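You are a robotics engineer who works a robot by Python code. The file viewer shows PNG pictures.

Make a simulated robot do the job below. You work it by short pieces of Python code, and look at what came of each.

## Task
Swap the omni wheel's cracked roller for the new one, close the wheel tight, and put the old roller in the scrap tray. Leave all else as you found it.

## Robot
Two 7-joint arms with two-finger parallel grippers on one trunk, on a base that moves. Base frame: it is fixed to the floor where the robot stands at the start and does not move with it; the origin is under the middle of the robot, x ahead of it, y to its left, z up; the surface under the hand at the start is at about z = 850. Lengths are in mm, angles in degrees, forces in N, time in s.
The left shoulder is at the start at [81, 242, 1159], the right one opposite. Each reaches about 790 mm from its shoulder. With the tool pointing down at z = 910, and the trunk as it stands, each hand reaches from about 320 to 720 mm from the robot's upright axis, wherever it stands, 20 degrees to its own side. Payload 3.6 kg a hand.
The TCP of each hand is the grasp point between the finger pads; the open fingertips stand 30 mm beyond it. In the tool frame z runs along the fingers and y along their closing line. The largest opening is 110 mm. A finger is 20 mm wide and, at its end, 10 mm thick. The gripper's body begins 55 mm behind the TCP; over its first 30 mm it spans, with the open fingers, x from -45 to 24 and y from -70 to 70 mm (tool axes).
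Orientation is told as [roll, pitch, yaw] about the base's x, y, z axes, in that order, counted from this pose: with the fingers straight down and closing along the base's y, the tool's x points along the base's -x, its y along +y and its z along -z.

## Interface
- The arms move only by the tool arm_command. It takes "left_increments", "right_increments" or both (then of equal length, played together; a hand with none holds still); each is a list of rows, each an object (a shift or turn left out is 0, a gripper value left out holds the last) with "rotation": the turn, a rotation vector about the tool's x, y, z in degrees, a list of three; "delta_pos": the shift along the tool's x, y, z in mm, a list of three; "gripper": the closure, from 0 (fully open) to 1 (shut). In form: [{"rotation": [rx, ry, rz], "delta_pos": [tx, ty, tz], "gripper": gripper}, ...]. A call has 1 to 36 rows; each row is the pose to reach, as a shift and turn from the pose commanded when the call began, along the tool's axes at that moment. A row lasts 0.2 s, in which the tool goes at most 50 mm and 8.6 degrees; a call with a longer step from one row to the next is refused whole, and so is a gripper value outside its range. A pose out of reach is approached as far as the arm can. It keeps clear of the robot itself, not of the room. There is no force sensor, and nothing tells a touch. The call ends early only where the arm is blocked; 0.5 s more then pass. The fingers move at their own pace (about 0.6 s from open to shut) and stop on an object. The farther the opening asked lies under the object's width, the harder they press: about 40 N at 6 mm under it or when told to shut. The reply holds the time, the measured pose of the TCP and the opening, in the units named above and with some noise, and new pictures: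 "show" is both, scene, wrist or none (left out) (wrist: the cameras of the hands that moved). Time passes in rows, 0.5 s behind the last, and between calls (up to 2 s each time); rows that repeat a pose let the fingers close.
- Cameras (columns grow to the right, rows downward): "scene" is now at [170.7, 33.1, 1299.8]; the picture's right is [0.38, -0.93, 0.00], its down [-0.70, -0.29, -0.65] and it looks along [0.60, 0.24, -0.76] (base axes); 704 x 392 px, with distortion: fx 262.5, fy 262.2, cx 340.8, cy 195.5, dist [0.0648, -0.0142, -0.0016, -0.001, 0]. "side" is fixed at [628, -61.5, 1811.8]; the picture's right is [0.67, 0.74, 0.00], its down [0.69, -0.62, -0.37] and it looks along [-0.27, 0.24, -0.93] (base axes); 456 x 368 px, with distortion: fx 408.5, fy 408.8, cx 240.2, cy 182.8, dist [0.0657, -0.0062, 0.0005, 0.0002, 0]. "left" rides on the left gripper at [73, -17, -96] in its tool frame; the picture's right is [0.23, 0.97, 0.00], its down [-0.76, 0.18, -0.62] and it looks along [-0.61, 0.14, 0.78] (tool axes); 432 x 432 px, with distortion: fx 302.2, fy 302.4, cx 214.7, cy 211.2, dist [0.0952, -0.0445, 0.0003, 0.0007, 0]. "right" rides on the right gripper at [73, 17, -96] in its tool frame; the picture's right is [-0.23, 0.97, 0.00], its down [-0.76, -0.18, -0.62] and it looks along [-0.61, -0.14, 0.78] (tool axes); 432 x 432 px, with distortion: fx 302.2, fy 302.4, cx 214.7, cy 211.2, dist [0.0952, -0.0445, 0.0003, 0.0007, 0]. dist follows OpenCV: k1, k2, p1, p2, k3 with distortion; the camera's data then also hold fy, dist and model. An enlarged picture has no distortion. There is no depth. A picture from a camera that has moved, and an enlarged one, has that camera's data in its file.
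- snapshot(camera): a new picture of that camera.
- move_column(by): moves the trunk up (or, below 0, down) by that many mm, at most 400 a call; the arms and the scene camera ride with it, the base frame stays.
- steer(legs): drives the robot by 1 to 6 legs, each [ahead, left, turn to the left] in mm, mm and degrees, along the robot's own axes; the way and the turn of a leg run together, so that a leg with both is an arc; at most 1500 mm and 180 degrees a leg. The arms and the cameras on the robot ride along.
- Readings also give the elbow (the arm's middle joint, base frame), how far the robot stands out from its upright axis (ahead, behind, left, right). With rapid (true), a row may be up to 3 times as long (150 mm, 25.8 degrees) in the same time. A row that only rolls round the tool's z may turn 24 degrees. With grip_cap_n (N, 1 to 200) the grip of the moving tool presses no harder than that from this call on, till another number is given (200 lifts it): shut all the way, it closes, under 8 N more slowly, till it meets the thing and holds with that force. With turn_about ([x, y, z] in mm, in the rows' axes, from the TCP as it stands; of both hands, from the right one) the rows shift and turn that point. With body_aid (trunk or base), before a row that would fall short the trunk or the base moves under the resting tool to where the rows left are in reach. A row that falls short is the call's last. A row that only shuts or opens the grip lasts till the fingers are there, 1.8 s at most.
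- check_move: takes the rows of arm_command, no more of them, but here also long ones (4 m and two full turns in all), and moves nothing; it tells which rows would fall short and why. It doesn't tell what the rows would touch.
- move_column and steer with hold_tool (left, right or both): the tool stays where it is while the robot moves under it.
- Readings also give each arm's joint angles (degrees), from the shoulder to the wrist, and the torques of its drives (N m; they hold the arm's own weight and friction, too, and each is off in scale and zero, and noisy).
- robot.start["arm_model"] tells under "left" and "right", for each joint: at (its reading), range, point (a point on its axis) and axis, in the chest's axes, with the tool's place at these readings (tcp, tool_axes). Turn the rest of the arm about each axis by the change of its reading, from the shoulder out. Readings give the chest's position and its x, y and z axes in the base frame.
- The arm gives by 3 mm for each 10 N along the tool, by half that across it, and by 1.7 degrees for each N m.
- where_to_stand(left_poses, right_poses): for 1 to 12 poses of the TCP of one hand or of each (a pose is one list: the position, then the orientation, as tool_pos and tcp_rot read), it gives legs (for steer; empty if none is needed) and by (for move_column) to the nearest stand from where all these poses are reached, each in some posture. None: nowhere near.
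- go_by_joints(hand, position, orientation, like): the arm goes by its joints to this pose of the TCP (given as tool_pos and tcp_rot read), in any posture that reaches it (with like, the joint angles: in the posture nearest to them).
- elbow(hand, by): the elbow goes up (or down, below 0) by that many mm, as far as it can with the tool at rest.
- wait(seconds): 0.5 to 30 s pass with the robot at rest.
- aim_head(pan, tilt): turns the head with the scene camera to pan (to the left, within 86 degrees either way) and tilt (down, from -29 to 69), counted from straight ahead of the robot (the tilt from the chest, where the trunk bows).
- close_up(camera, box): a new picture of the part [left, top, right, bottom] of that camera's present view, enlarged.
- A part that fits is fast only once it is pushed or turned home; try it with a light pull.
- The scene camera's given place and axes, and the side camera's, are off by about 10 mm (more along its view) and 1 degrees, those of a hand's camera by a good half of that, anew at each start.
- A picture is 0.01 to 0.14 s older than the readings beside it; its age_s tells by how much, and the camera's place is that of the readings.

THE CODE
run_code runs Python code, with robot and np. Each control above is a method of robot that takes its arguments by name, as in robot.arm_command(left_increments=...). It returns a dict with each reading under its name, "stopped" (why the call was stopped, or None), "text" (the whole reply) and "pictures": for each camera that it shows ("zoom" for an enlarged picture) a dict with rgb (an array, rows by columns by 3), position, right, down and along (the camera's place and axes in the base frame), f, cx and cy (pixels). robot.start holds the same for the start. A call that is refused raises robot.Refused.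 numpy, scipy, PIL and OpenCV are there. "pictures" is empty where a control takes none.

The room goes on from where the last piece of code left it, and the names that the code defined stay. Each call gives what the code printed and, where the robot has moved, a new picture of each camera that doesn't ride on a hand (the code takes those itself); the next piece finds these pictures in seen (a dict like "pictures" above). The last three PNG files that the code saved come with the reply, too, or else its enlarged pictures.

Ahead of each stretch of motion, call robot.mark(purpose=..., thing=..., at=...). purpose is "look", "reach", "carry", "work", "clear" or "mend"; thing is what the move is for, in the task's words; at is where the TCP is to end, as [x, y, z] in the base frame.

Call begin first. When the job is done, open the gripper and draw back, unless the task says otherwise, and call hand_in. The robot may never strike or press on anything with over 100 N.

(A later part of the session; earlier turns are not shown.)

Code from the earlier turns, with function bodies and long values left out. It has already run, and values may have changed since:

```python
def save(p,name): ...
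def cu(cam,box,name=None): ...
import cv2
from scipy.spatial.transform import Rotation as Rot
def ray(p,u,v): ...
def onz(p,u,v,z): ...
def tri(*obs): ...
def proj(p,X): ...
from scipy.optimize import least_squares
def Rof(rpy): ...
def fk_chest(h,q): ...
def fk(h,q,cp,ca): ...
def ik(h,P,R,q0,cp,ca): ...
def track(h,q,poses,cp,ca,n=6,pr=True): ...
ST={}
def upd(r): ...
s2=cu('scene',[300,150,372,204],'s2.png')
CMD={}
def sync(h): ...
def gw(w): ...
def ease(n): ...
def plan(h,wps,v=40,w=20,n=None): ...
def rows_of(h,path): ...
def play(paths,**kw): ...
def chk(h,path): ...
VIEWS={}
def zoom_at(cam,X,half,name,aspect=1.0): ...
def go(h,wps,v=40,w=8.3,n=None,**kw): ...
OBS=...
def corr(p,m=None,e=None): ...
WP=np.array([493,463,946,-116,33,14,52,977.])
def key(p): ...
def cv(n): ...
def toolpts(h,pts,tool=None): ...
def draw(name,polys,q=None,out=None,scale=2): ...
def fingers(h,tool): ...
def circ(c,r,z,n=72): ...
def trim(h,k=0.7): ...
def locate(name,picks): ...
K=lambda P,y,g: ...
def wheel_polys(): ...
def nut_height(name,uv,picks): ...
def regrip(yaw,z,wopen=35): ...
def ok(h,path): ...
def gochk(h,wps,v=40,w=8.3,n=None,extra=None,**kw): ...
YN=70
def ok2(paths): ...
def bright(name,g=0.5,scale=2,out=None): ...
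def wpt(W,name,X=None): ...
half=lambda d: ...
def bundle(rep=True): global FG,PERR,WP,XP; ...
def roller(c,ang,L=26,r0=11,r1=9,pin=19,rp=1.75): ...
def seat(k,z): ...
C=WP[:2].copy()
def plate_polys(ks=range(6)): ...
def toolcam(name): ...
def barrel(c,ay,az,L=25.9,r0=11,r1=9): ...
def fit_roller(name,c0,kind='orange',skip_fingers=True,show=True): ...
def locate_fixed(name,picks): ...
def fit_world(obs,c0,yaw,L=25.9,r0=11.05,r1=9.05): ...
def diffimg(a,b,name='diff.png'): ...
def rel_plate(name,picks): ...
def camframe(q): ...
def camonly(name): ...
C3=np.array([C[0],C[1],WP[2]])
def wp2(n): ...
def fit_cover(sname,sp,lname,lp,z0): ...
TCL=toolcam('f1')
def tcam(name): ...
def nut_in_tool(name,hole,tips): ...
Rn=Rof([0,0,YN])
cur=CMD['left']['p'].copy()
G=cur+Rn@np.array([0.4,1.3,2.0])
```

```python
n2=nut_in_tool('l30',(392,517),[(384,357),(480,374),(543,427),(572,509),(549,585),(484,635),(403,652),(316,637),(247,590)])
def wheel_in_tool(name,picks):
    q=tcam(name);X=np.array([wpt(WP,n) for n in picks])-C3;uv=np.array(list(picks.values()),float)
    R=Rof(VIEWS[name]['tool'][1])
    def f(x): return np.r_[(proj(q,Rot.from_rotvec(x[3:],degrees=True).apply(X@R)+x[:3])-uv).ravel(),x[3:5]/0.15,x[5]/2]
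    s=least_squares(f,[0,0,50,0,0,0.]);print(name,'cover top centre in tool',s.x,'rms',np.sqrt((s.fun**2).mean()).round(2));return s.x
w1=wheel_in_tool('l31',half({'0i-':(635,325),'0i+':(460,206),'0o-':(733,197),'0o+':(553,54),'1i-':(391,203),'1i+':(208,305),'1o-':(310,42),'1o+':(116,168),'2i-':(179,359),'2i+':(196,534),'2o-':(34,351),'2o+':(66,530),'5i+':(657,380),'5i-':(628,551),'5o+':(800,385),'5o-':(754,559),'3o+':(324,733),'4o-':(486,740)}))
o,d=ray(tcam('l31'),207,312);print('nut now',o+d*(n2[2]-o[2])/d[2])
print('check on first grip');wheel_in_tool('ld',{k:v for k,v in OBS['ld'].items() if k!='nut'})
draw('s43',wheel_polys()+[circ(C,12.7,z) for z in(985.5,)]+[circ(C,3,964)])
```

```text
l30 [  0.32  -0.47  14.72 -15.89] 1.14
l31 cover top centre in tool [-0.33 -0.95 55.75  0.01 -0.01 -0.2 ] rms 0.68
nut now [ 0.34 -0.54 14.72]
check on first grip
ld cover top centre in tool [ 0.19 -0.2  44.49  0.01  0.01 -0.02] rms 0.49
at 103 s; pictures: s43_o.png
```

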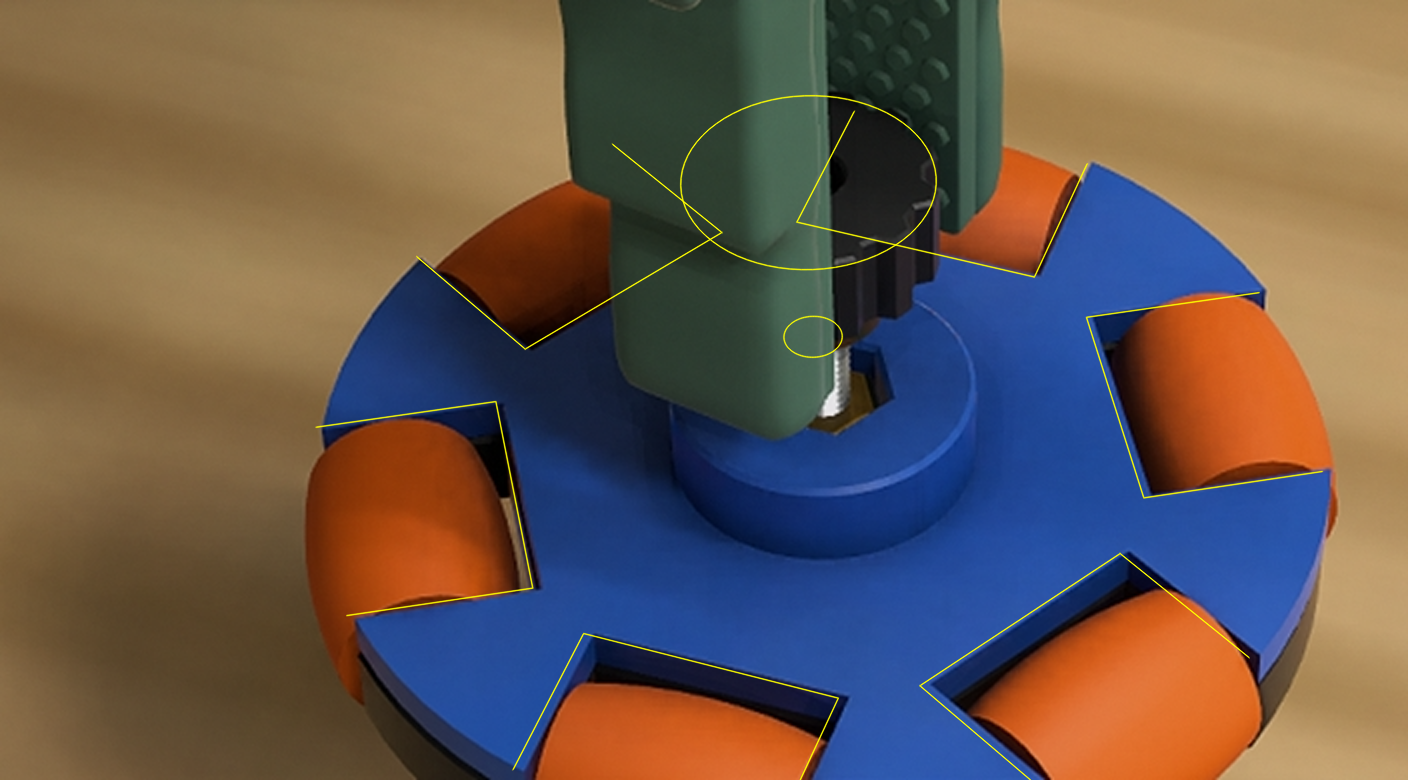

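```python
R83=Rof([0,0,83]);cur=CMD['left']['p'].copy()
robot.mark(purpose='work',thing="wheel's nut",at=[482.5,467.9,994])
r=play({'left':[K(cur+R83@np.array([-0.4,-0.45,z]),83,1) for z in(3,5.5,8,10)]})
l33=zoom_at('left',toolpts('left',[8,0,38])[0],115,'l33');bright('l33',0.6)
s45=zoom_at('scene',[483,468,965],22,'s45',1.8);bright('s45',0.7)
```

```text
left cmd [485.1  467.94 993.     0.     0.    83.  ] meas [482.4, 468.1, 995.9] [-0.1, 0.1, 82.9] w 23.7 q [-46. 147.  50. 107. 135. -76. 163.] tq [10.62, 2.09, 4.16, -1.99, -0.15, 0.35, -0.01]
t 103.9 stopped None
at 104 s; pictures: scene, side, l33_b.png, s45.png, s45_b.png
```

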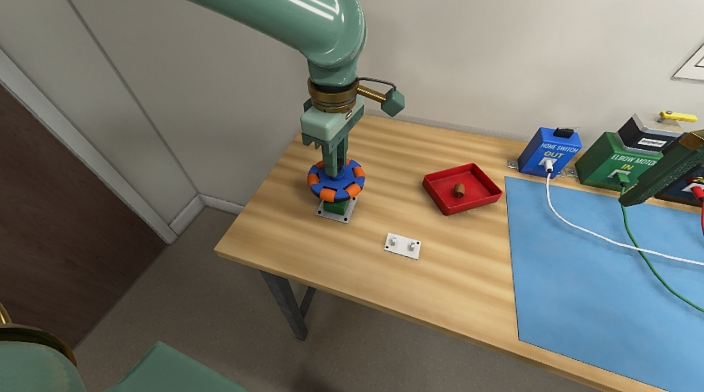

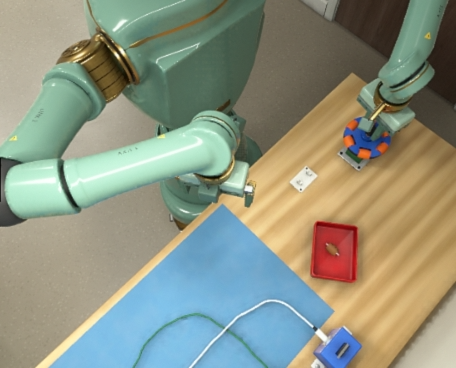

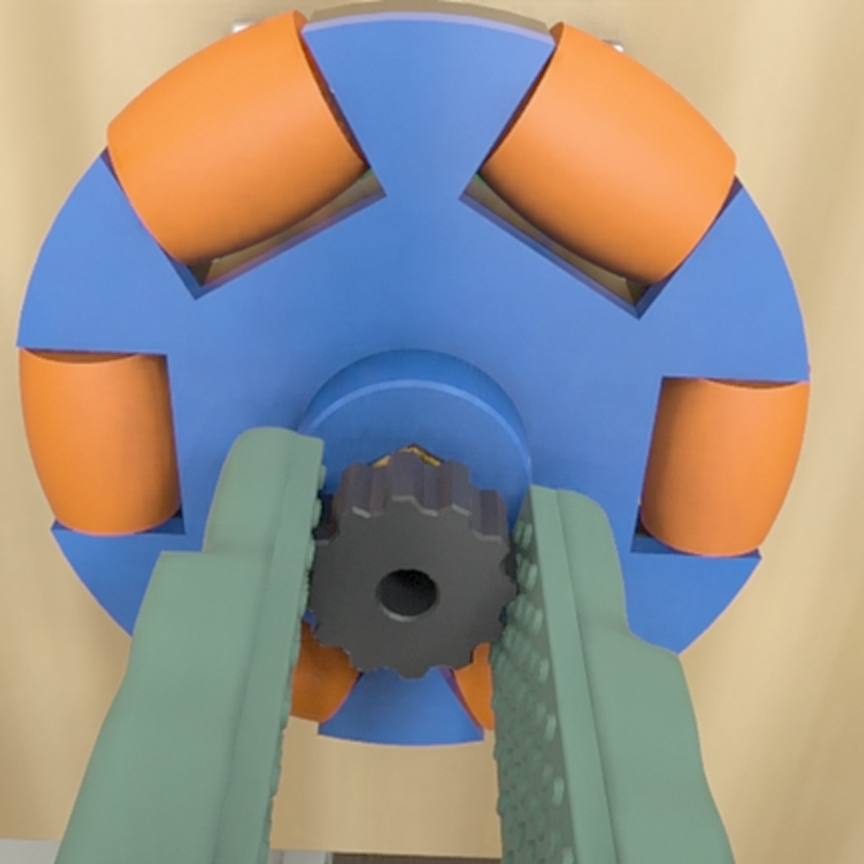

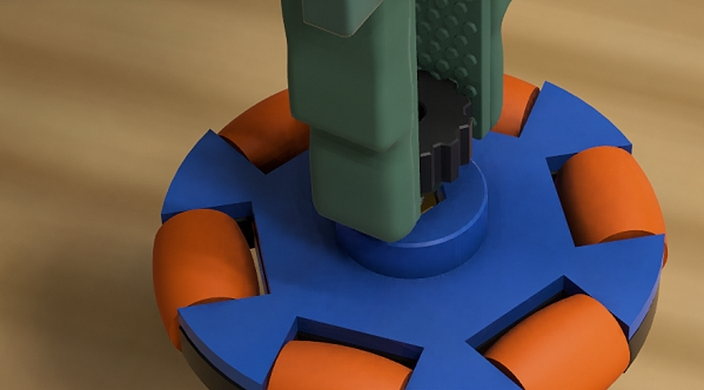

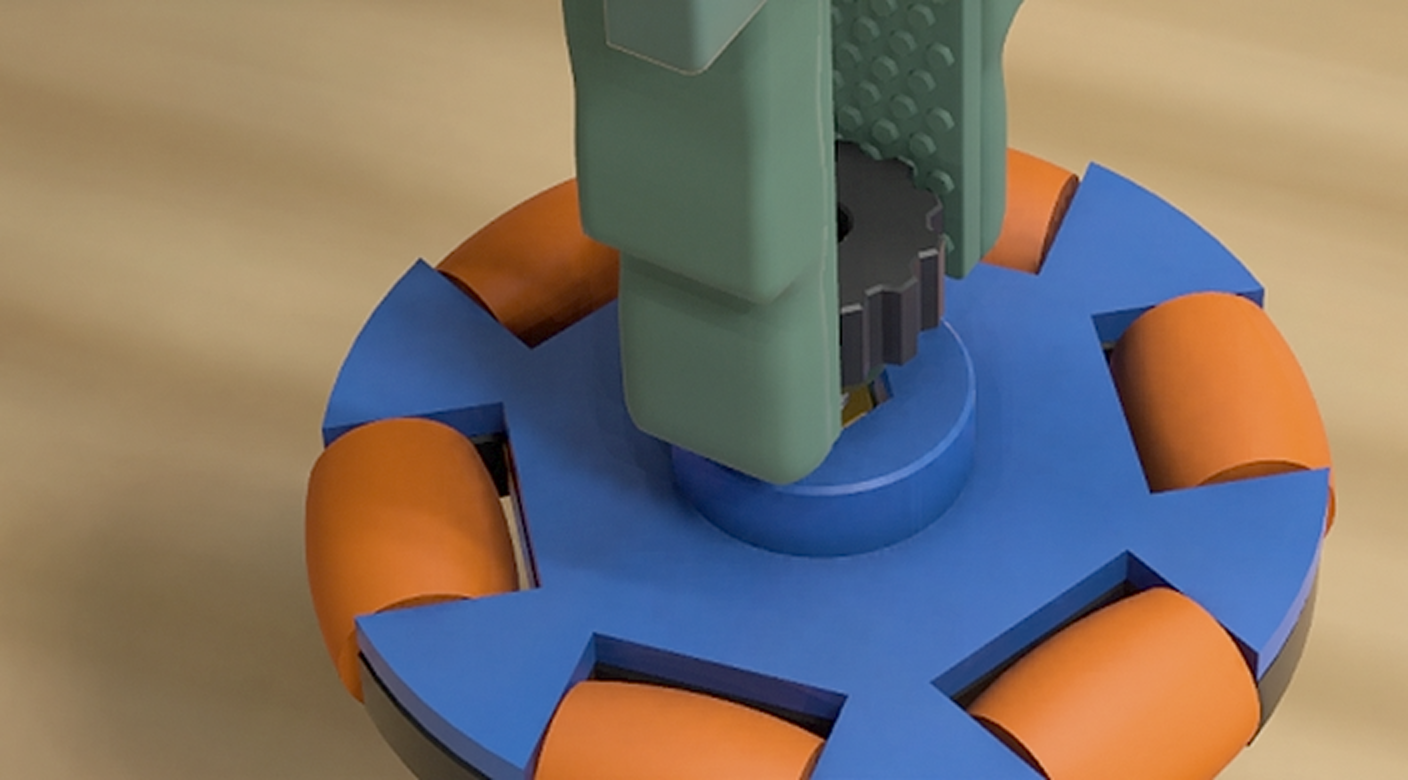

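```python
def nut_rel(name,picks,hole):
    w=wheel_in_tool(name,picks);o,d=ray(tcam(name),*hole)
    # height if the nut is on the wheel's axis, and sideways offset
    t=(w[0]-o[0])/d[0];X=o+t*d;print('   nut top over cover if on axis %.2f, side offset %.2f, nut z in tool %.2f'%(w[2]-X[2],X[1]-w[1],X[2]));return w
w=nut_rel('l33',half({'0i-':(639,319),'0i+':(458,198),'0o-':(742,186),'0o+':(554,41),'1i-':(386,195),'1i+':(196,300),'1o-':(302,29),'1o+':(102,160),'2i-':(166,355),'2i+':(185,534),'2o-':(17,347),'2o+':(51,530),'5i+':(663,377),'5i-':(631,552),'5o+':(810,381),'5o-':(762,559),'3o+':(318,734),'4o-':(484,741)}),(203.5,297))
nut_rel('ld',{k:v for k,v in OBS['ld'].items() if k!='nut'},(203,255))
nut_rel('li',{'0i-':(374,94),'0i+':(248,4),'1i-':(197,2),'1i+':(59,74),'2i-':(37,111),'2i+':(47,241),'5i+':(390,135),'5i-':(365,261),'3o+':(139,385),'4o-':(257,393)},(207,284))
nut_rel('lh',{'0i-':(363,91),'0i+':(236,2),'1i+':(47,73),'2i-':(25,112),'2i+':(36,242),'5i+':(380,132),'5i-':(356,258),'3o+':(130,387),'4o-':(249,393)},(198,281))
nut_rel('lj',{'0i-':(375,100),'0i+':(251,10),'1i-':(200,8),'1i+':(64,80),'2i-':(42,117),'2i+':(51,246),'5i+':(390,141),'5i-':(365,264),'3o+':(142,390),'4o-':(258,398)},(212.5,302.5))
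```

```text
l33 cover top centre in tool [-0.6  -0.29 48.58 -0.01 -0.04 -0.34] rms 0.69
   nut top over cover if on axis 32.31, side offset -0.07, nut z in tool 16.27
ld cover top centre in tool [ 0.19 -0.2  44.49  0.01  0.01 -0.02] rms 0.49
   nut top over cover if on axis 28.02, side offset -0.11, nut z in tool 16.47
li cover top centre in tool [-0.02 -0.15 49.37 -0.07 -0.01  0.25] rms 0.58
   nut top over cover if on axis 31.75, side offset -0.17, nut z in tool 17.61
lh cover top centre in tool [ 0.13 -0.14 48.36 -0.03 -0.12 -0.67] rms 0.67
   nut top over cover if on axis 30.78, side offset 0.06, nut z in tool 17.57
lj cover top centre in tool [ 0.13 -0.77 52.13  0.03 -0.04  0.05] rms 0.76
   nut top over cover if on axis 36.22, side offset 0.48, nut z in tool 15.91
at 104 s; pictures: none, as the robot has not moved
```

```python
NC=CMD['left']['p'][:2].copy()
p=plan('left',[(np.r_[NC,993.0],-247,None)],w=20);g=ok('left',p);print(g)
if g[0]:
    robot.mark(purpose='work',thing="wheel's nut",at=[482.5,467.9,995])
    r=play({'left':p});tight=330
    l34=zoom_at('left',toolpts('left',[8,0,38])[0],115,'l34');bright('l34',0.6)
    s46=zoom_at('scene',[483,468,965],22,'s46',1.8);bright('s46',0.7)
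    print((proj(corr(l34),[wpt(WP,f'{k}{n}') for k in range(6) for n in ('i-','i+')])*2).round())
```

```text
(True, 'every row is in reach')
left cmd [ 485.1   467.94  993.      0.      0.   -247.  ] meas [483.6, 467.8, 995.2] [-0.1, 0.0, 113.2] w 23.7 q [ -61.  140.   70.  107.  130.  -94. -155.] tq [12.4, 1.5, 6.14, -2.05, -0.2, 0.08, -0.01]
t 107.9 stopped None
[[663. 455.]
 [587. 274.]
 [531. 236.]
 [301. 223.]
 [242. 255.]
 [147. 428.]
 [152. 483.]
 [259. 626.]
 [307. 650.]
 [485. 659.]
 [535. 639.]
 [652. 508.]]
at 108 s; pictures: scene, side, l34_b.png, s46.png, s46_b.png
```

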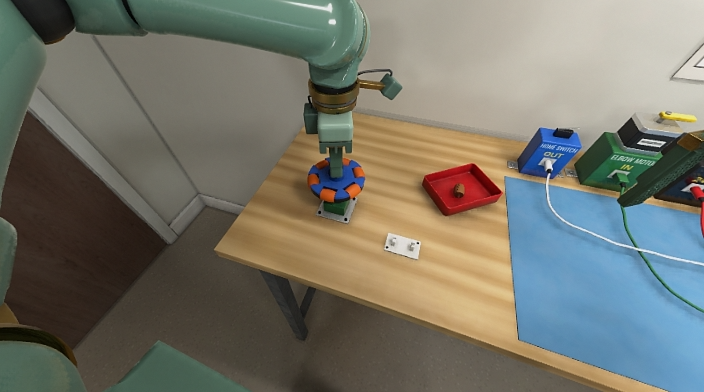

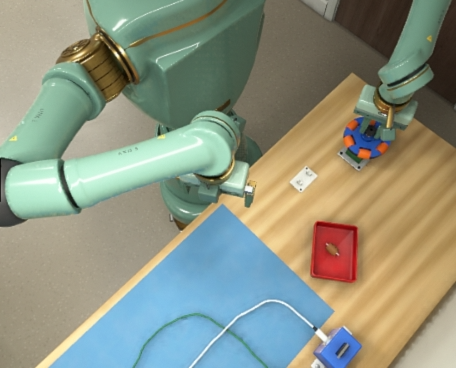

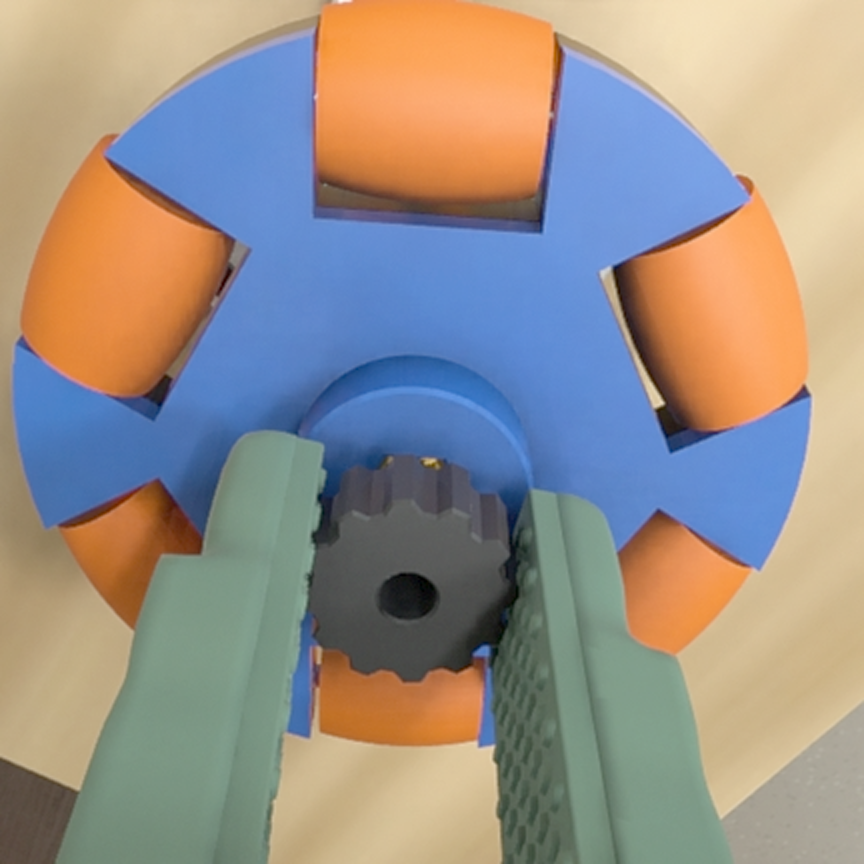

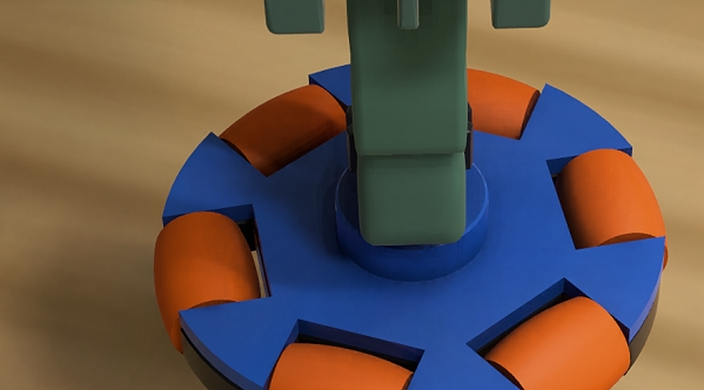

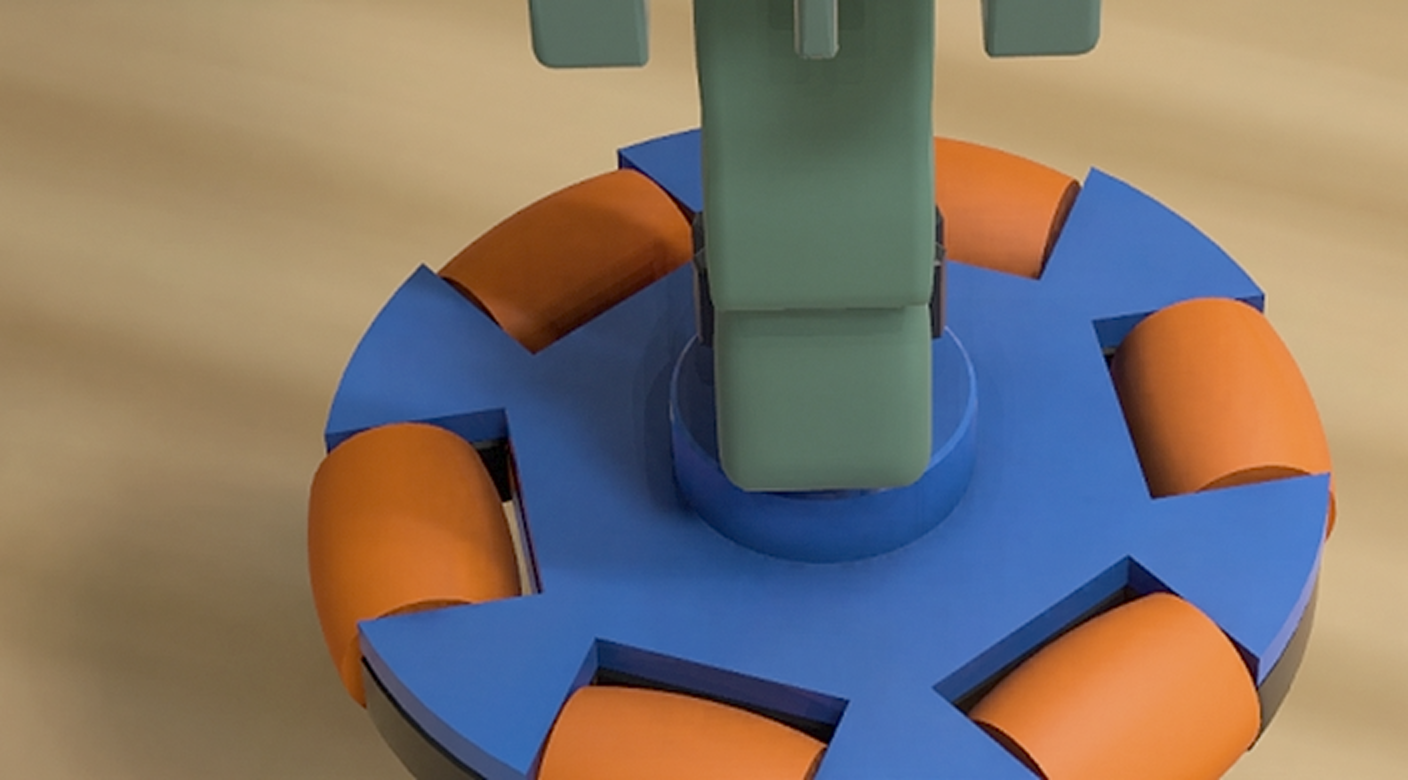

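```python
w=nut_rel('l34',half({'0i-':(669,452),'0i+':(598,271),'0o-':(812,397),'0o+':(750,199),'1i-':(543,233),'1i+':(313,217),'1o-':(565,51),'1o+':(314,35),'2i-':(252,248),'2i+':(157,421),'2o-':(105,155),'2o+':(15,345),'3i-':(161,477),'3o-':(46,528),'5i+':(659,509),'5o+':(760,572),'4o-':(309,738),'4o+':(478,747)}),(203.7,298.5))
```

```text
l34 cover top centre in tool [-0.58 -0.22 47.84 -0.   -0.01  0.7 ] rms 0.56
   nut top over cover if on axis 31.46, side offset -0.08, nut z in tool 16.38
at 108 s; pictures: none, as the robot has not moved
```

```python
robot.mark(purpose='work',thing="wheel's nut",at=[482.5,467.9,993])
for z0,z1 in[(995.0,993.6),(994.0,992.6)]:
    r=regrip(83,z0)
    r=go('left',[(np.r_[NC,z1],-247,None)],w=22);tight+=330
    if abs(r['left_joint torques'][6])>0.3 or r['stopped']: print('resistance');break
l35=zoom_at('left',toolpts('left',[8,0,38])[0],115,'l35');bright('l35',0.6);print(tight)
```

```text
left cmd [485.1  467.94 995.     0.     0.    83.  ] meas [483.6, 467.3, 995.6] [0.4, 0.0, 83.1] w 23.7 q [-46. 147.  50. 107. 136. -77. 164.] tq [15.07, 0.46, 6.42, -3.57, -0.21, 0.05, -0.05]
t 112.1 stopped None
left cmd [ 485.1   467.94  993.6     0.      0.   -247.  ] meas [483.8, 467.4, 994.7] [0.1, 0.0, 112.6] w 23.7 q [ -60.  140.   70.  107.  130.  -94. -156.] tq [13.12, -1.15, 5.22, -0.83, -0.38, -0.6, 0.03]
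t 115.8 stopped None
left cmd [485.1  467.94 994.     0.     0.    83.  ] meas [482.7, 468.5, 994.4] [0.1, -0.1, 83.0] w 23.7 q [-46. 147.  50. 107. 135. -76. 163.] tq [15.26, 0.77, 7.2, -2.76, -0.25, 0.29, 0.05]
t 120.3 stopped None
left cmd [ 485.1   467.94  992.6     0.      0.   -247.  ] meas [482.9, 469.3, 992.1] [0.0, -0.1, 112.9] w 23.7 q [ -62.  140.   70.  107.  130.  -94. -155.] tq [14.77, 1.36, 7.65, -2.32, -0.22, 0.4, 0.01]
t 123.9 stopped None
990
at 124 s; pictures: scene, side, l35.png, l35_b.png
```

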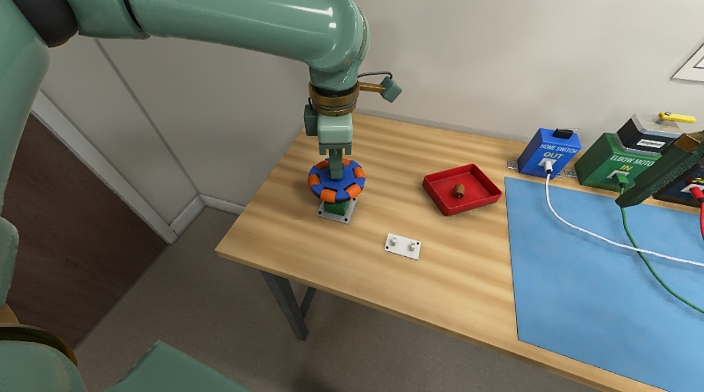

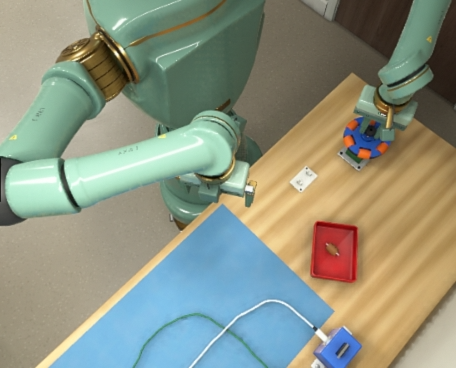

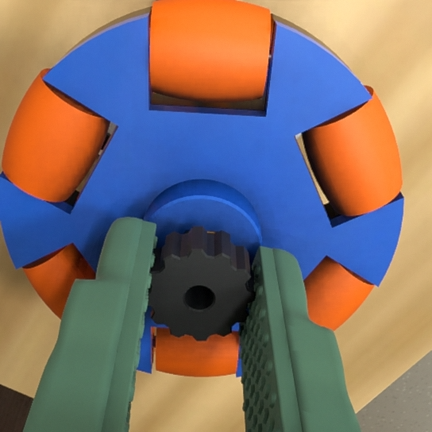

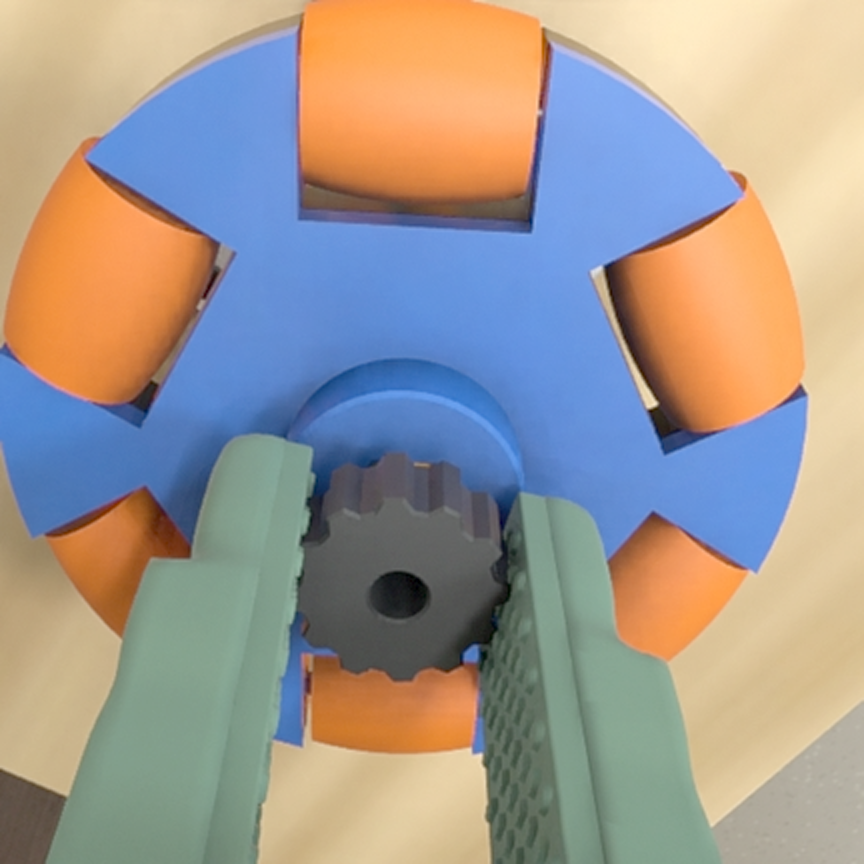

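```python
w=nut_rel('l35',half({'0i-':(665,455),'0i+':(589,270),'0o-':(808,395),'0o+':(744,195),'1i-':(531,233),'1i+':(298,220),'1o-':(552,45),'1o+':(297,32),'2i-':(236,251),'2i+':(141,427),'2o-':(86,158),'3i-':(147,485),'3o-':(31,538),'5i+':(654,511),'5o+':(754,574),'4o-':(303,746),'4o+':(472,753)}),(199.5,297.5))
r=regrip(83,993.0)
r=go('left',[(np.r_[NC,991.6],-247,None)],w=20);tight+=330
l36=zoom_at('left',toolpts('left',[8,0,38])[0],115,'l36');bright('l36',0.6);print(tight)
```

```text
l35 cover top centre in tool [ 0.47 -0.32 45.69  0.01  0.01  0.35] rms 0.59
   nut top over cover if on axis 29.63, side offset 0.10, nut z in tool 16.07
left cmd [485.1  467.94 993.     0.     0.    83.  ] meas [483.4, 469.2, 992.1] [0.3, 0.0, 83.0] w 23.7 q [-47. 147.  50. 107. 135. -76. 163.] tq [13.49, 1.56, 5.91, -2.59, 0.01, 0.03, -0.1]
t 128.4 stopped None
left cmd [ 485.1   467.94  991.6     0.      0.   -247.  ] meas [482.5, 468.4, 992.6] [0.2, -0.2, 112.8] w 23.7 q [ -61.  140.   69.  107.  130.  -94. -156.] tq [14.4, 0.27, 7.25, -1.86, -0.29, 0.01, -0.02]
t 132.4 stopped None
1320
at 132 s; pictures: scene, side, l36.png, l36_b.png
```

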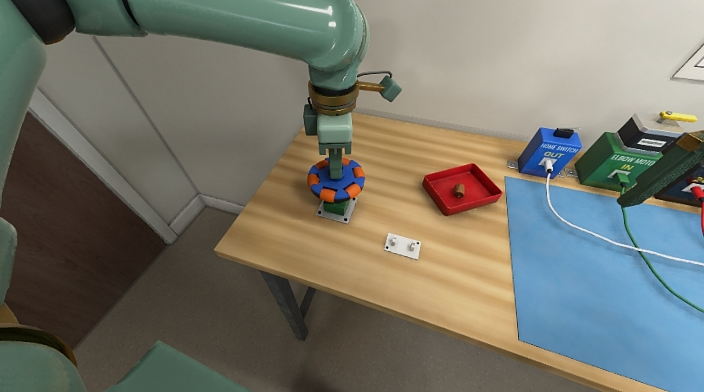

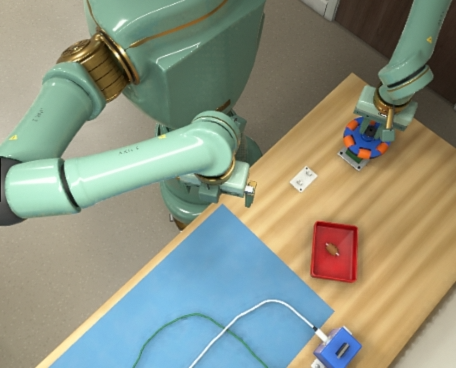

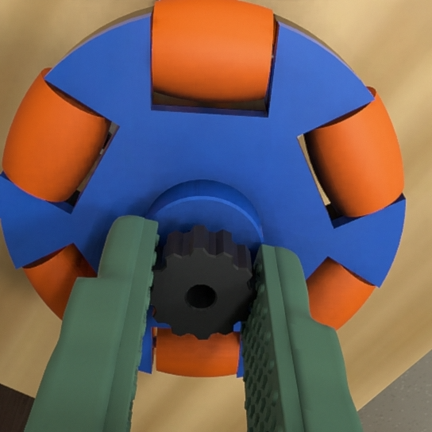

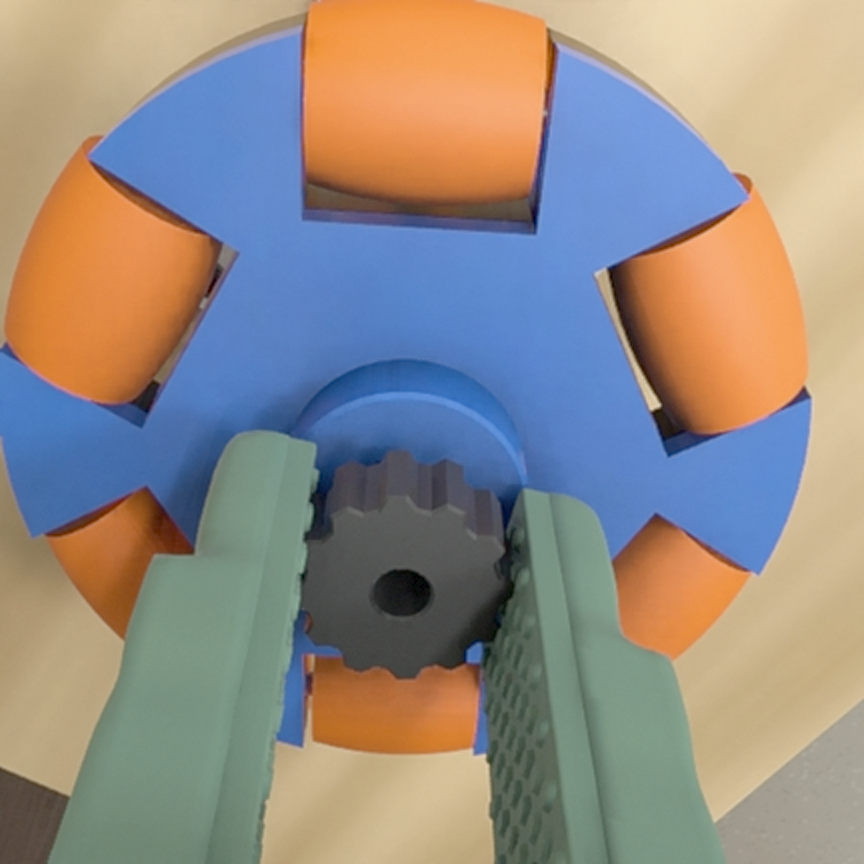

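```python
w=nut_rel('l36',half({'0i-':(668,457),'0i+':(593,273),'0o-':(812,398),'0o+':(748,197),'1i-':(536,235),'1i+':(302,220),'1o-':(558,47),'1o+':(302,32),'2i-':(240,251),'2i+':(143,427),'2o-':(89,157),'3i-':(149,485),'3o-':(32,537),'5i+':(657,514),'5o+':(757,576),'4o-':(304,747),'4o+':(473,755)}),(201,296))
robot.mark(purpose='work',thing="wheel's nut",at=[482.5,467.9,991.6])
r=regrip(83,992.2)
l37=zoom_at('left',toolpts('left',[0,0,22])[0],60,'l37')
yw=83-170
r=go('left',[(np.r_[NC,991.4],yw,None)],w=18);tight+=170
l38=zoom_at('left',toolpts('left',[0,0,22])[0],60,'l38')
print(tight)
```

```text
l36 cover top centre in tool [ 0.19 -0.32 44.88 -0.03 -0.04  0.79] rms 0.6
   nut top over cover if on axis 28.55, side offset 0.11, nut z in tool 16.34
left cmd [485.1  467.94 992.2    0.     0.    83.  ] meas [483.1, 467.6, 991.4] [0.1, -0.2, 83.2] w 23.7 q [-47. 147.  50. 107. 135. -77. 164.] tq [15.53, 0.37, 6.39, -3.1, -0.46, 0.05, 0.06]
t 136.9 stopped None
left cmd [485.1  467.94 991.4    0.     0.   -87.  ] meas [482.4, 467.4, 992.2] [-0.2, -0.2, -86.6] w 24.4 q [-58. 141.  66. 107. 131. -91.   3.] tq [14.73, 0.23, 7.36, -1.16, -0.07, -0.34, -0.34]
t 139.5 stopped None
1490
at 139 s; pictures: scene, side, l37.png, l38.png
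```

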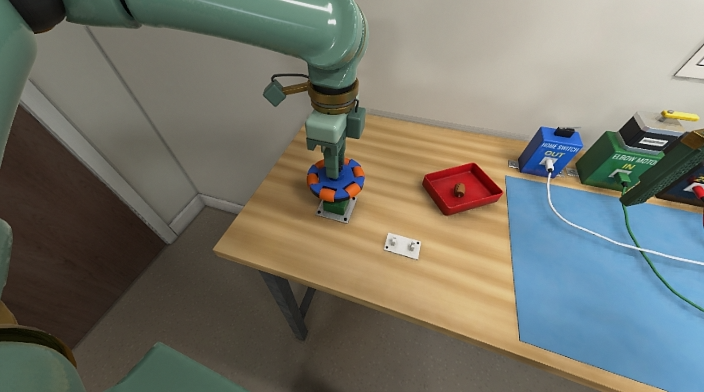

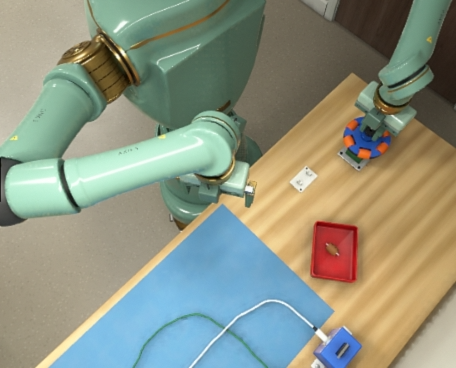

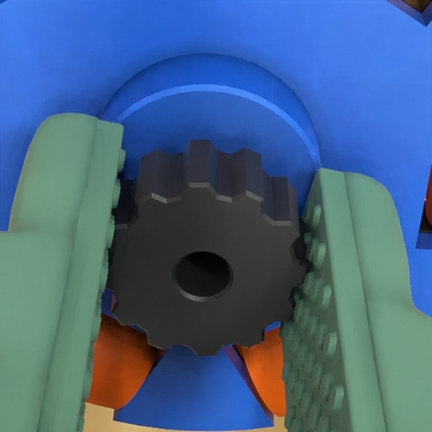

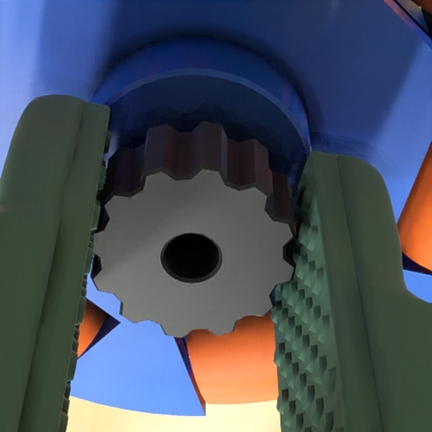

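```python
def rib_phase(name,hole):
    q=tcam(name);o,d=ray(q,*hole);c=o+d*(16.3-o[2])/d[2]
    im=cv2.GaussianBlur(np.asarray(VIEWS[name]['rgb']).astype(np.float32),(0,0),0.8)
    a=np.radians(np.arange(135,226,0.5));out=[]
    def samp(r):
        uv=proj(q,np.c_[c[0]+r*np.cos(a),c[1]+r*np.sin(a),np.full(len(a),c[2])]).astype(np.float32)
        return cv2.remap(im,uv[:,0][None],uv[:,1][None],cv2.INTER_LINEAR)[0]
    ref=samp(9.5);s=np.linalg.norm(samp(11.9)-ref,axis=1);s=np.minimum(s,np.percentile(s,65))
    ph=np.degrees(np.angle(np.sum(-(s-s.mean())*np.exp(12j*a))))/12
    yaw=np.degrees(np.arctan2(VIEWS[name]['right'][1],VIEWS[name]['right'][0]))-90-13.05
    return ph,yaw,(yaw+180-ph)%30
print('ld',rib_phase('ld',(203,255)),'l37',rib_phase('l37',(203,276)),'l38',rib_phase('l38',(191,258)))
for i,dy in enumerate((9,11)):
    yw-=dy;r=play({'left':[K(np.r_[NC,991.4],yw+dy/2,1),K(np.r_[NC,991.4],yw,1)]})
    z=zoom_at('left',toolpts('left',[0,0,22])[0],60,f'l4{i}')
```

```text
ld (np.float64(14.640490850935628), np.float64(-221.70892975941686), np.float64(3.650579389647511)) l37 (np.float64(-14.594479704739387), np.float64(-276.7926905946724), np.float64(7.801789110066963)) l38 (np.float64(-2.4191502943841394), np.float64(-86.44350104665187), np.float64(5.975649247732264))
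left cmd [485.1  467.94 991.4    0.     0.   -96.  ] meas [482.5, 467.1, 992.2] [-0.2, -0.2, -95.7] w 23.9 q [-58. 141.  66. 107. 131. -90.  -6.] tq [15.11, 0.54, 7.09, -2.08, -0.67, -0.08, -0.17]
t 140.3 stopped None
left cmd [ 485.1   467.94  991.4     0.      0.   -107.  ] meas [482.7, 467.6, 992.2] [-0.3, -0.1, -106.3] w 24.2 q [-59. 141.  67. 107. 131. -92. -16.] tq [15.14, 1.84, 8.19, -1.96, -0.45, -0.31, -0.49]
t 141.0 stopped None
at 141 s; pictures: scene, side, l40.png, l41.png
```

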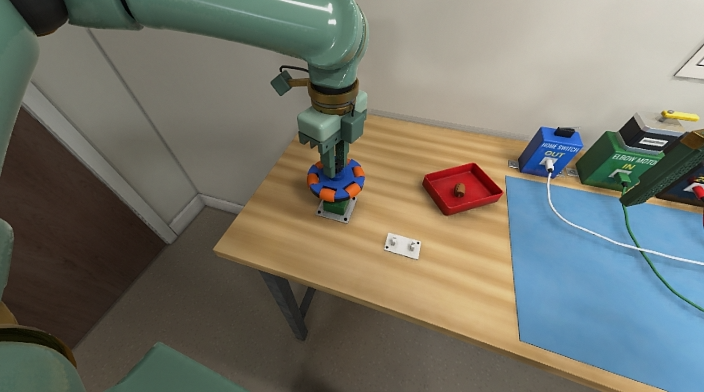

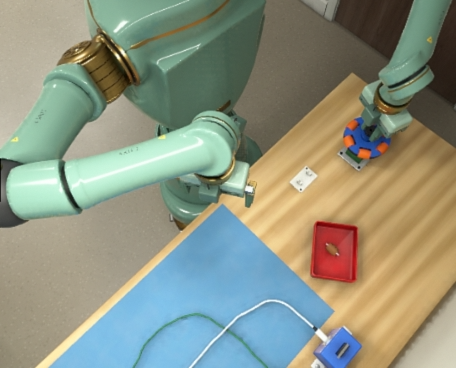

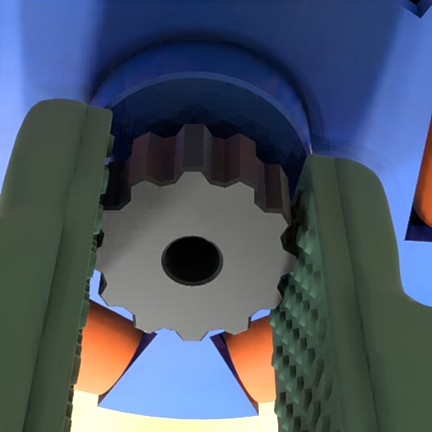

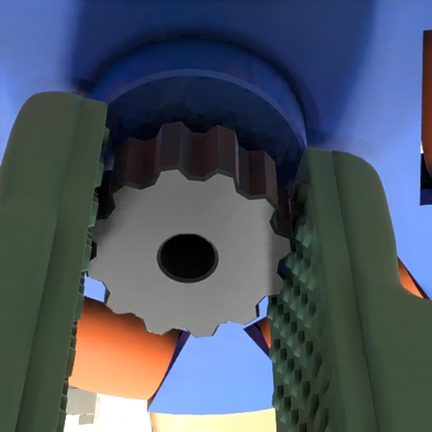

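```python
for n,h in [('l38',(191,258)),('l40',(192,260.5)),('l41',(188,258))]: print(n,np.array(rib_phase(n,h)))
l42=zoom_at('left',toolpts('left',[8,0,38])[0],115,'l42');bright('l42',0.6)
s47=zoom_at('scene',[483,468,965],22,'s47',1.8);bright('s47',0.7)
print((proj(corr(l42),[wpt(WP,f'{k}{n}') for k in range(6) for n in ('i-','i+')])*2).round())
```

```text
l38 [ -2.42 -86.44   5.98]
l40 [-12.31 -95.78   6.53]
l41 [   7.91 -106.2     5.89]
[[229. 614.]
 [399. 673.]
 [453. 668.]
 [608. 583.]
 [638. 538.]
 [640. 355.]
 [606. 303.]
 [400. 210.]
 [329. 218.]
 [159. 349.]
 [141. 404.]
 [190. 577.]]
at 141 s; pictures: l42_b.png, s47.png, s47_b.png
```

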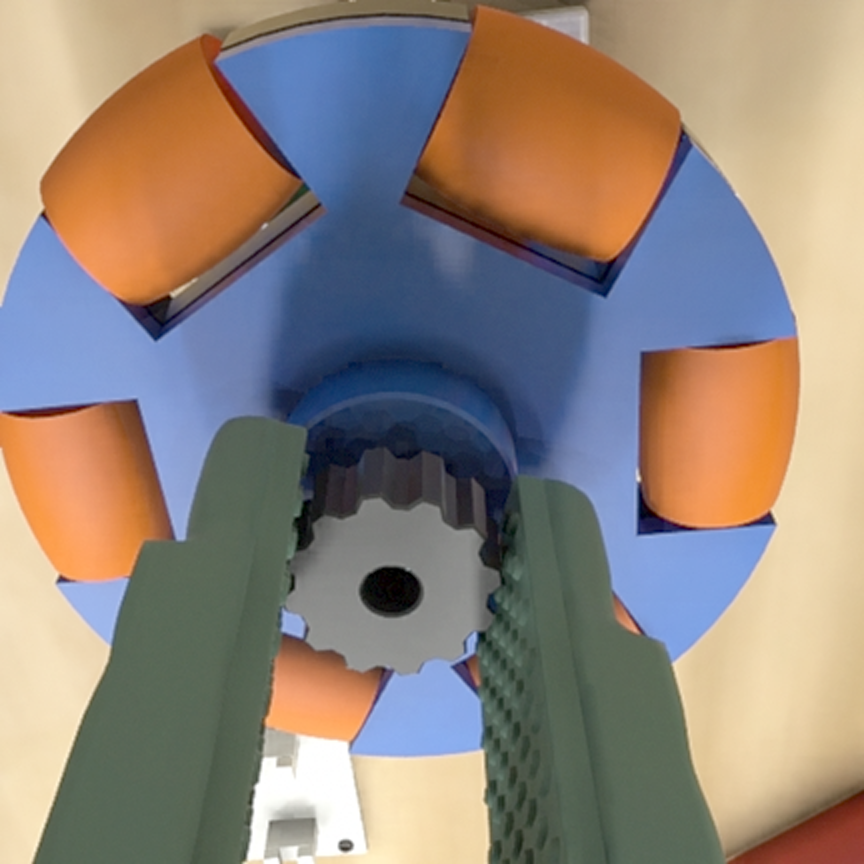

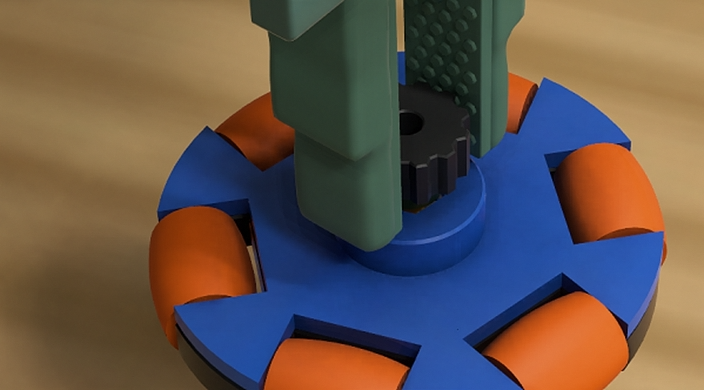

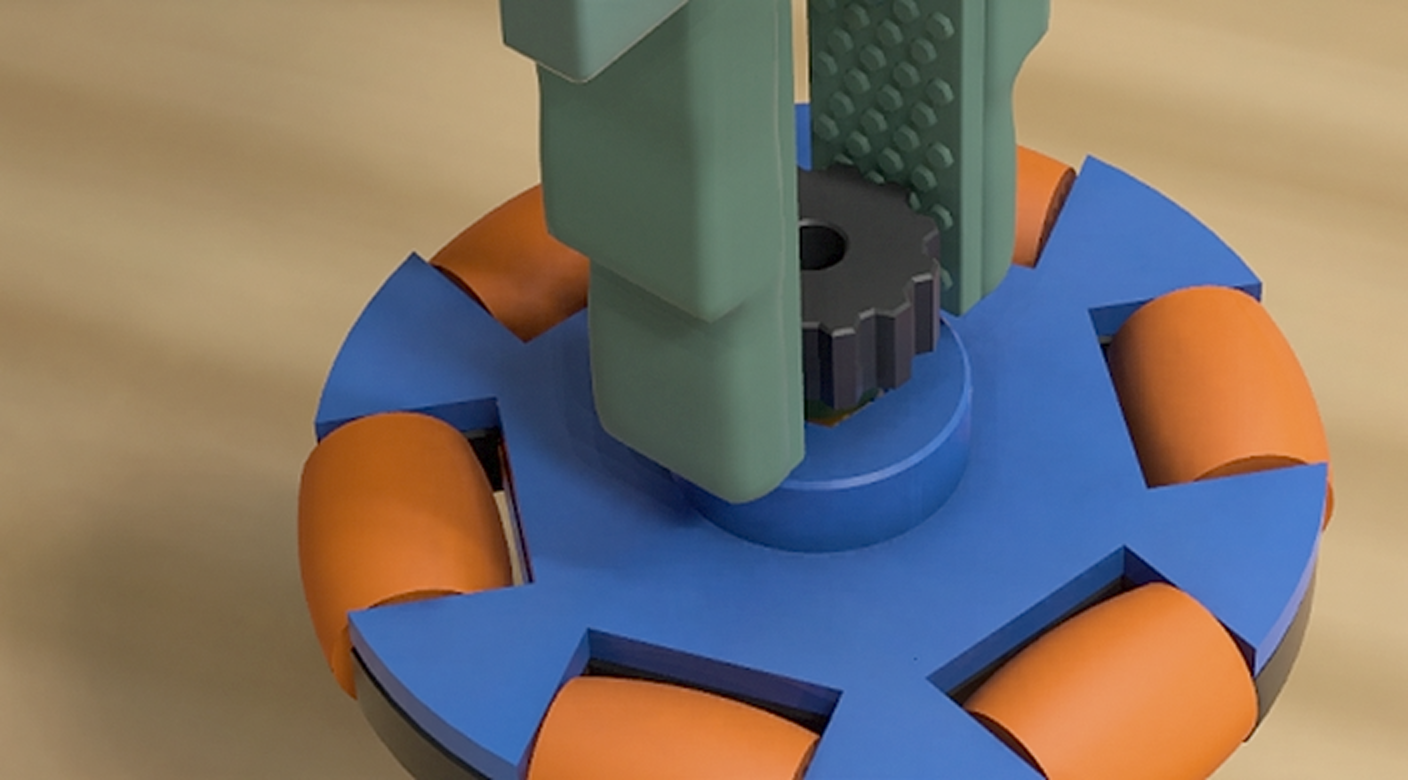

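```python
w=nut_rel('l42',half({'2i-':(638,533),'2i+':(640,352),'2o-':(777,526),'2o+':(795,335),'3i-':(607,298),'3i+':(400,204),'3o-':(694,145),'3o+':(471,33),'4i-':(327,210),'4i+':(157,341),'4o-':(215,65),'5i-':(137,399),'5o+':(55,582),'0o+':(349,753)}),(195.5,295))
cur=CMD['left']['p'].copy()
END=np.array([420,560,1110.])
p=[K(cur,yw,gw(45))]+[k for k in plan('left',[(cur+[0,0,35],yw,gw(60)),([465,495,1075],yw+15,gw(90)),(END,yw+45,0.0)],v=[20,36,40],w=8.3)]
for k in p[1:]: k[6]=min(k[6],gw(45))
g=ok('left',p);print(g)
if g[0]:
    robot.mark(purpose='clear',thing="omni wheel",at=END.tolist())
    r=play({'left':p})
    e1=cu('scene',[300,150,372,204],'e1.png');e1['cam']='scene';VIEWS['e1']=e1
    e2=cu('side',[325,105,405,180],'e2.png')
    diffimg(s2,e1)
```

```text
l42 cover top centre in tool [-1.53 -0.11 44.31  0.01  0.02  0.4 ] rms 0.53
   nut top over cover if on axis 28.15, side offset -0.16, nut z in tool 16.17
(True, 'every row is in reach')
left cmd [ 420.  560. 1110.    0.    0.  -62.] meas [417.7, 560.2, 1107.5] [-0.1, -0.1, -62.0] w 107.7 q [ -28.  125.   53.  117.  151. -104.   23.] tq [10.64, 5.06, 6.67, -2.62, -0.03, 0.09, 0.03]
t 143.9 stopped None
at 144 s; pictures: scene, side, e1.png, e2.png, diff.png
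```

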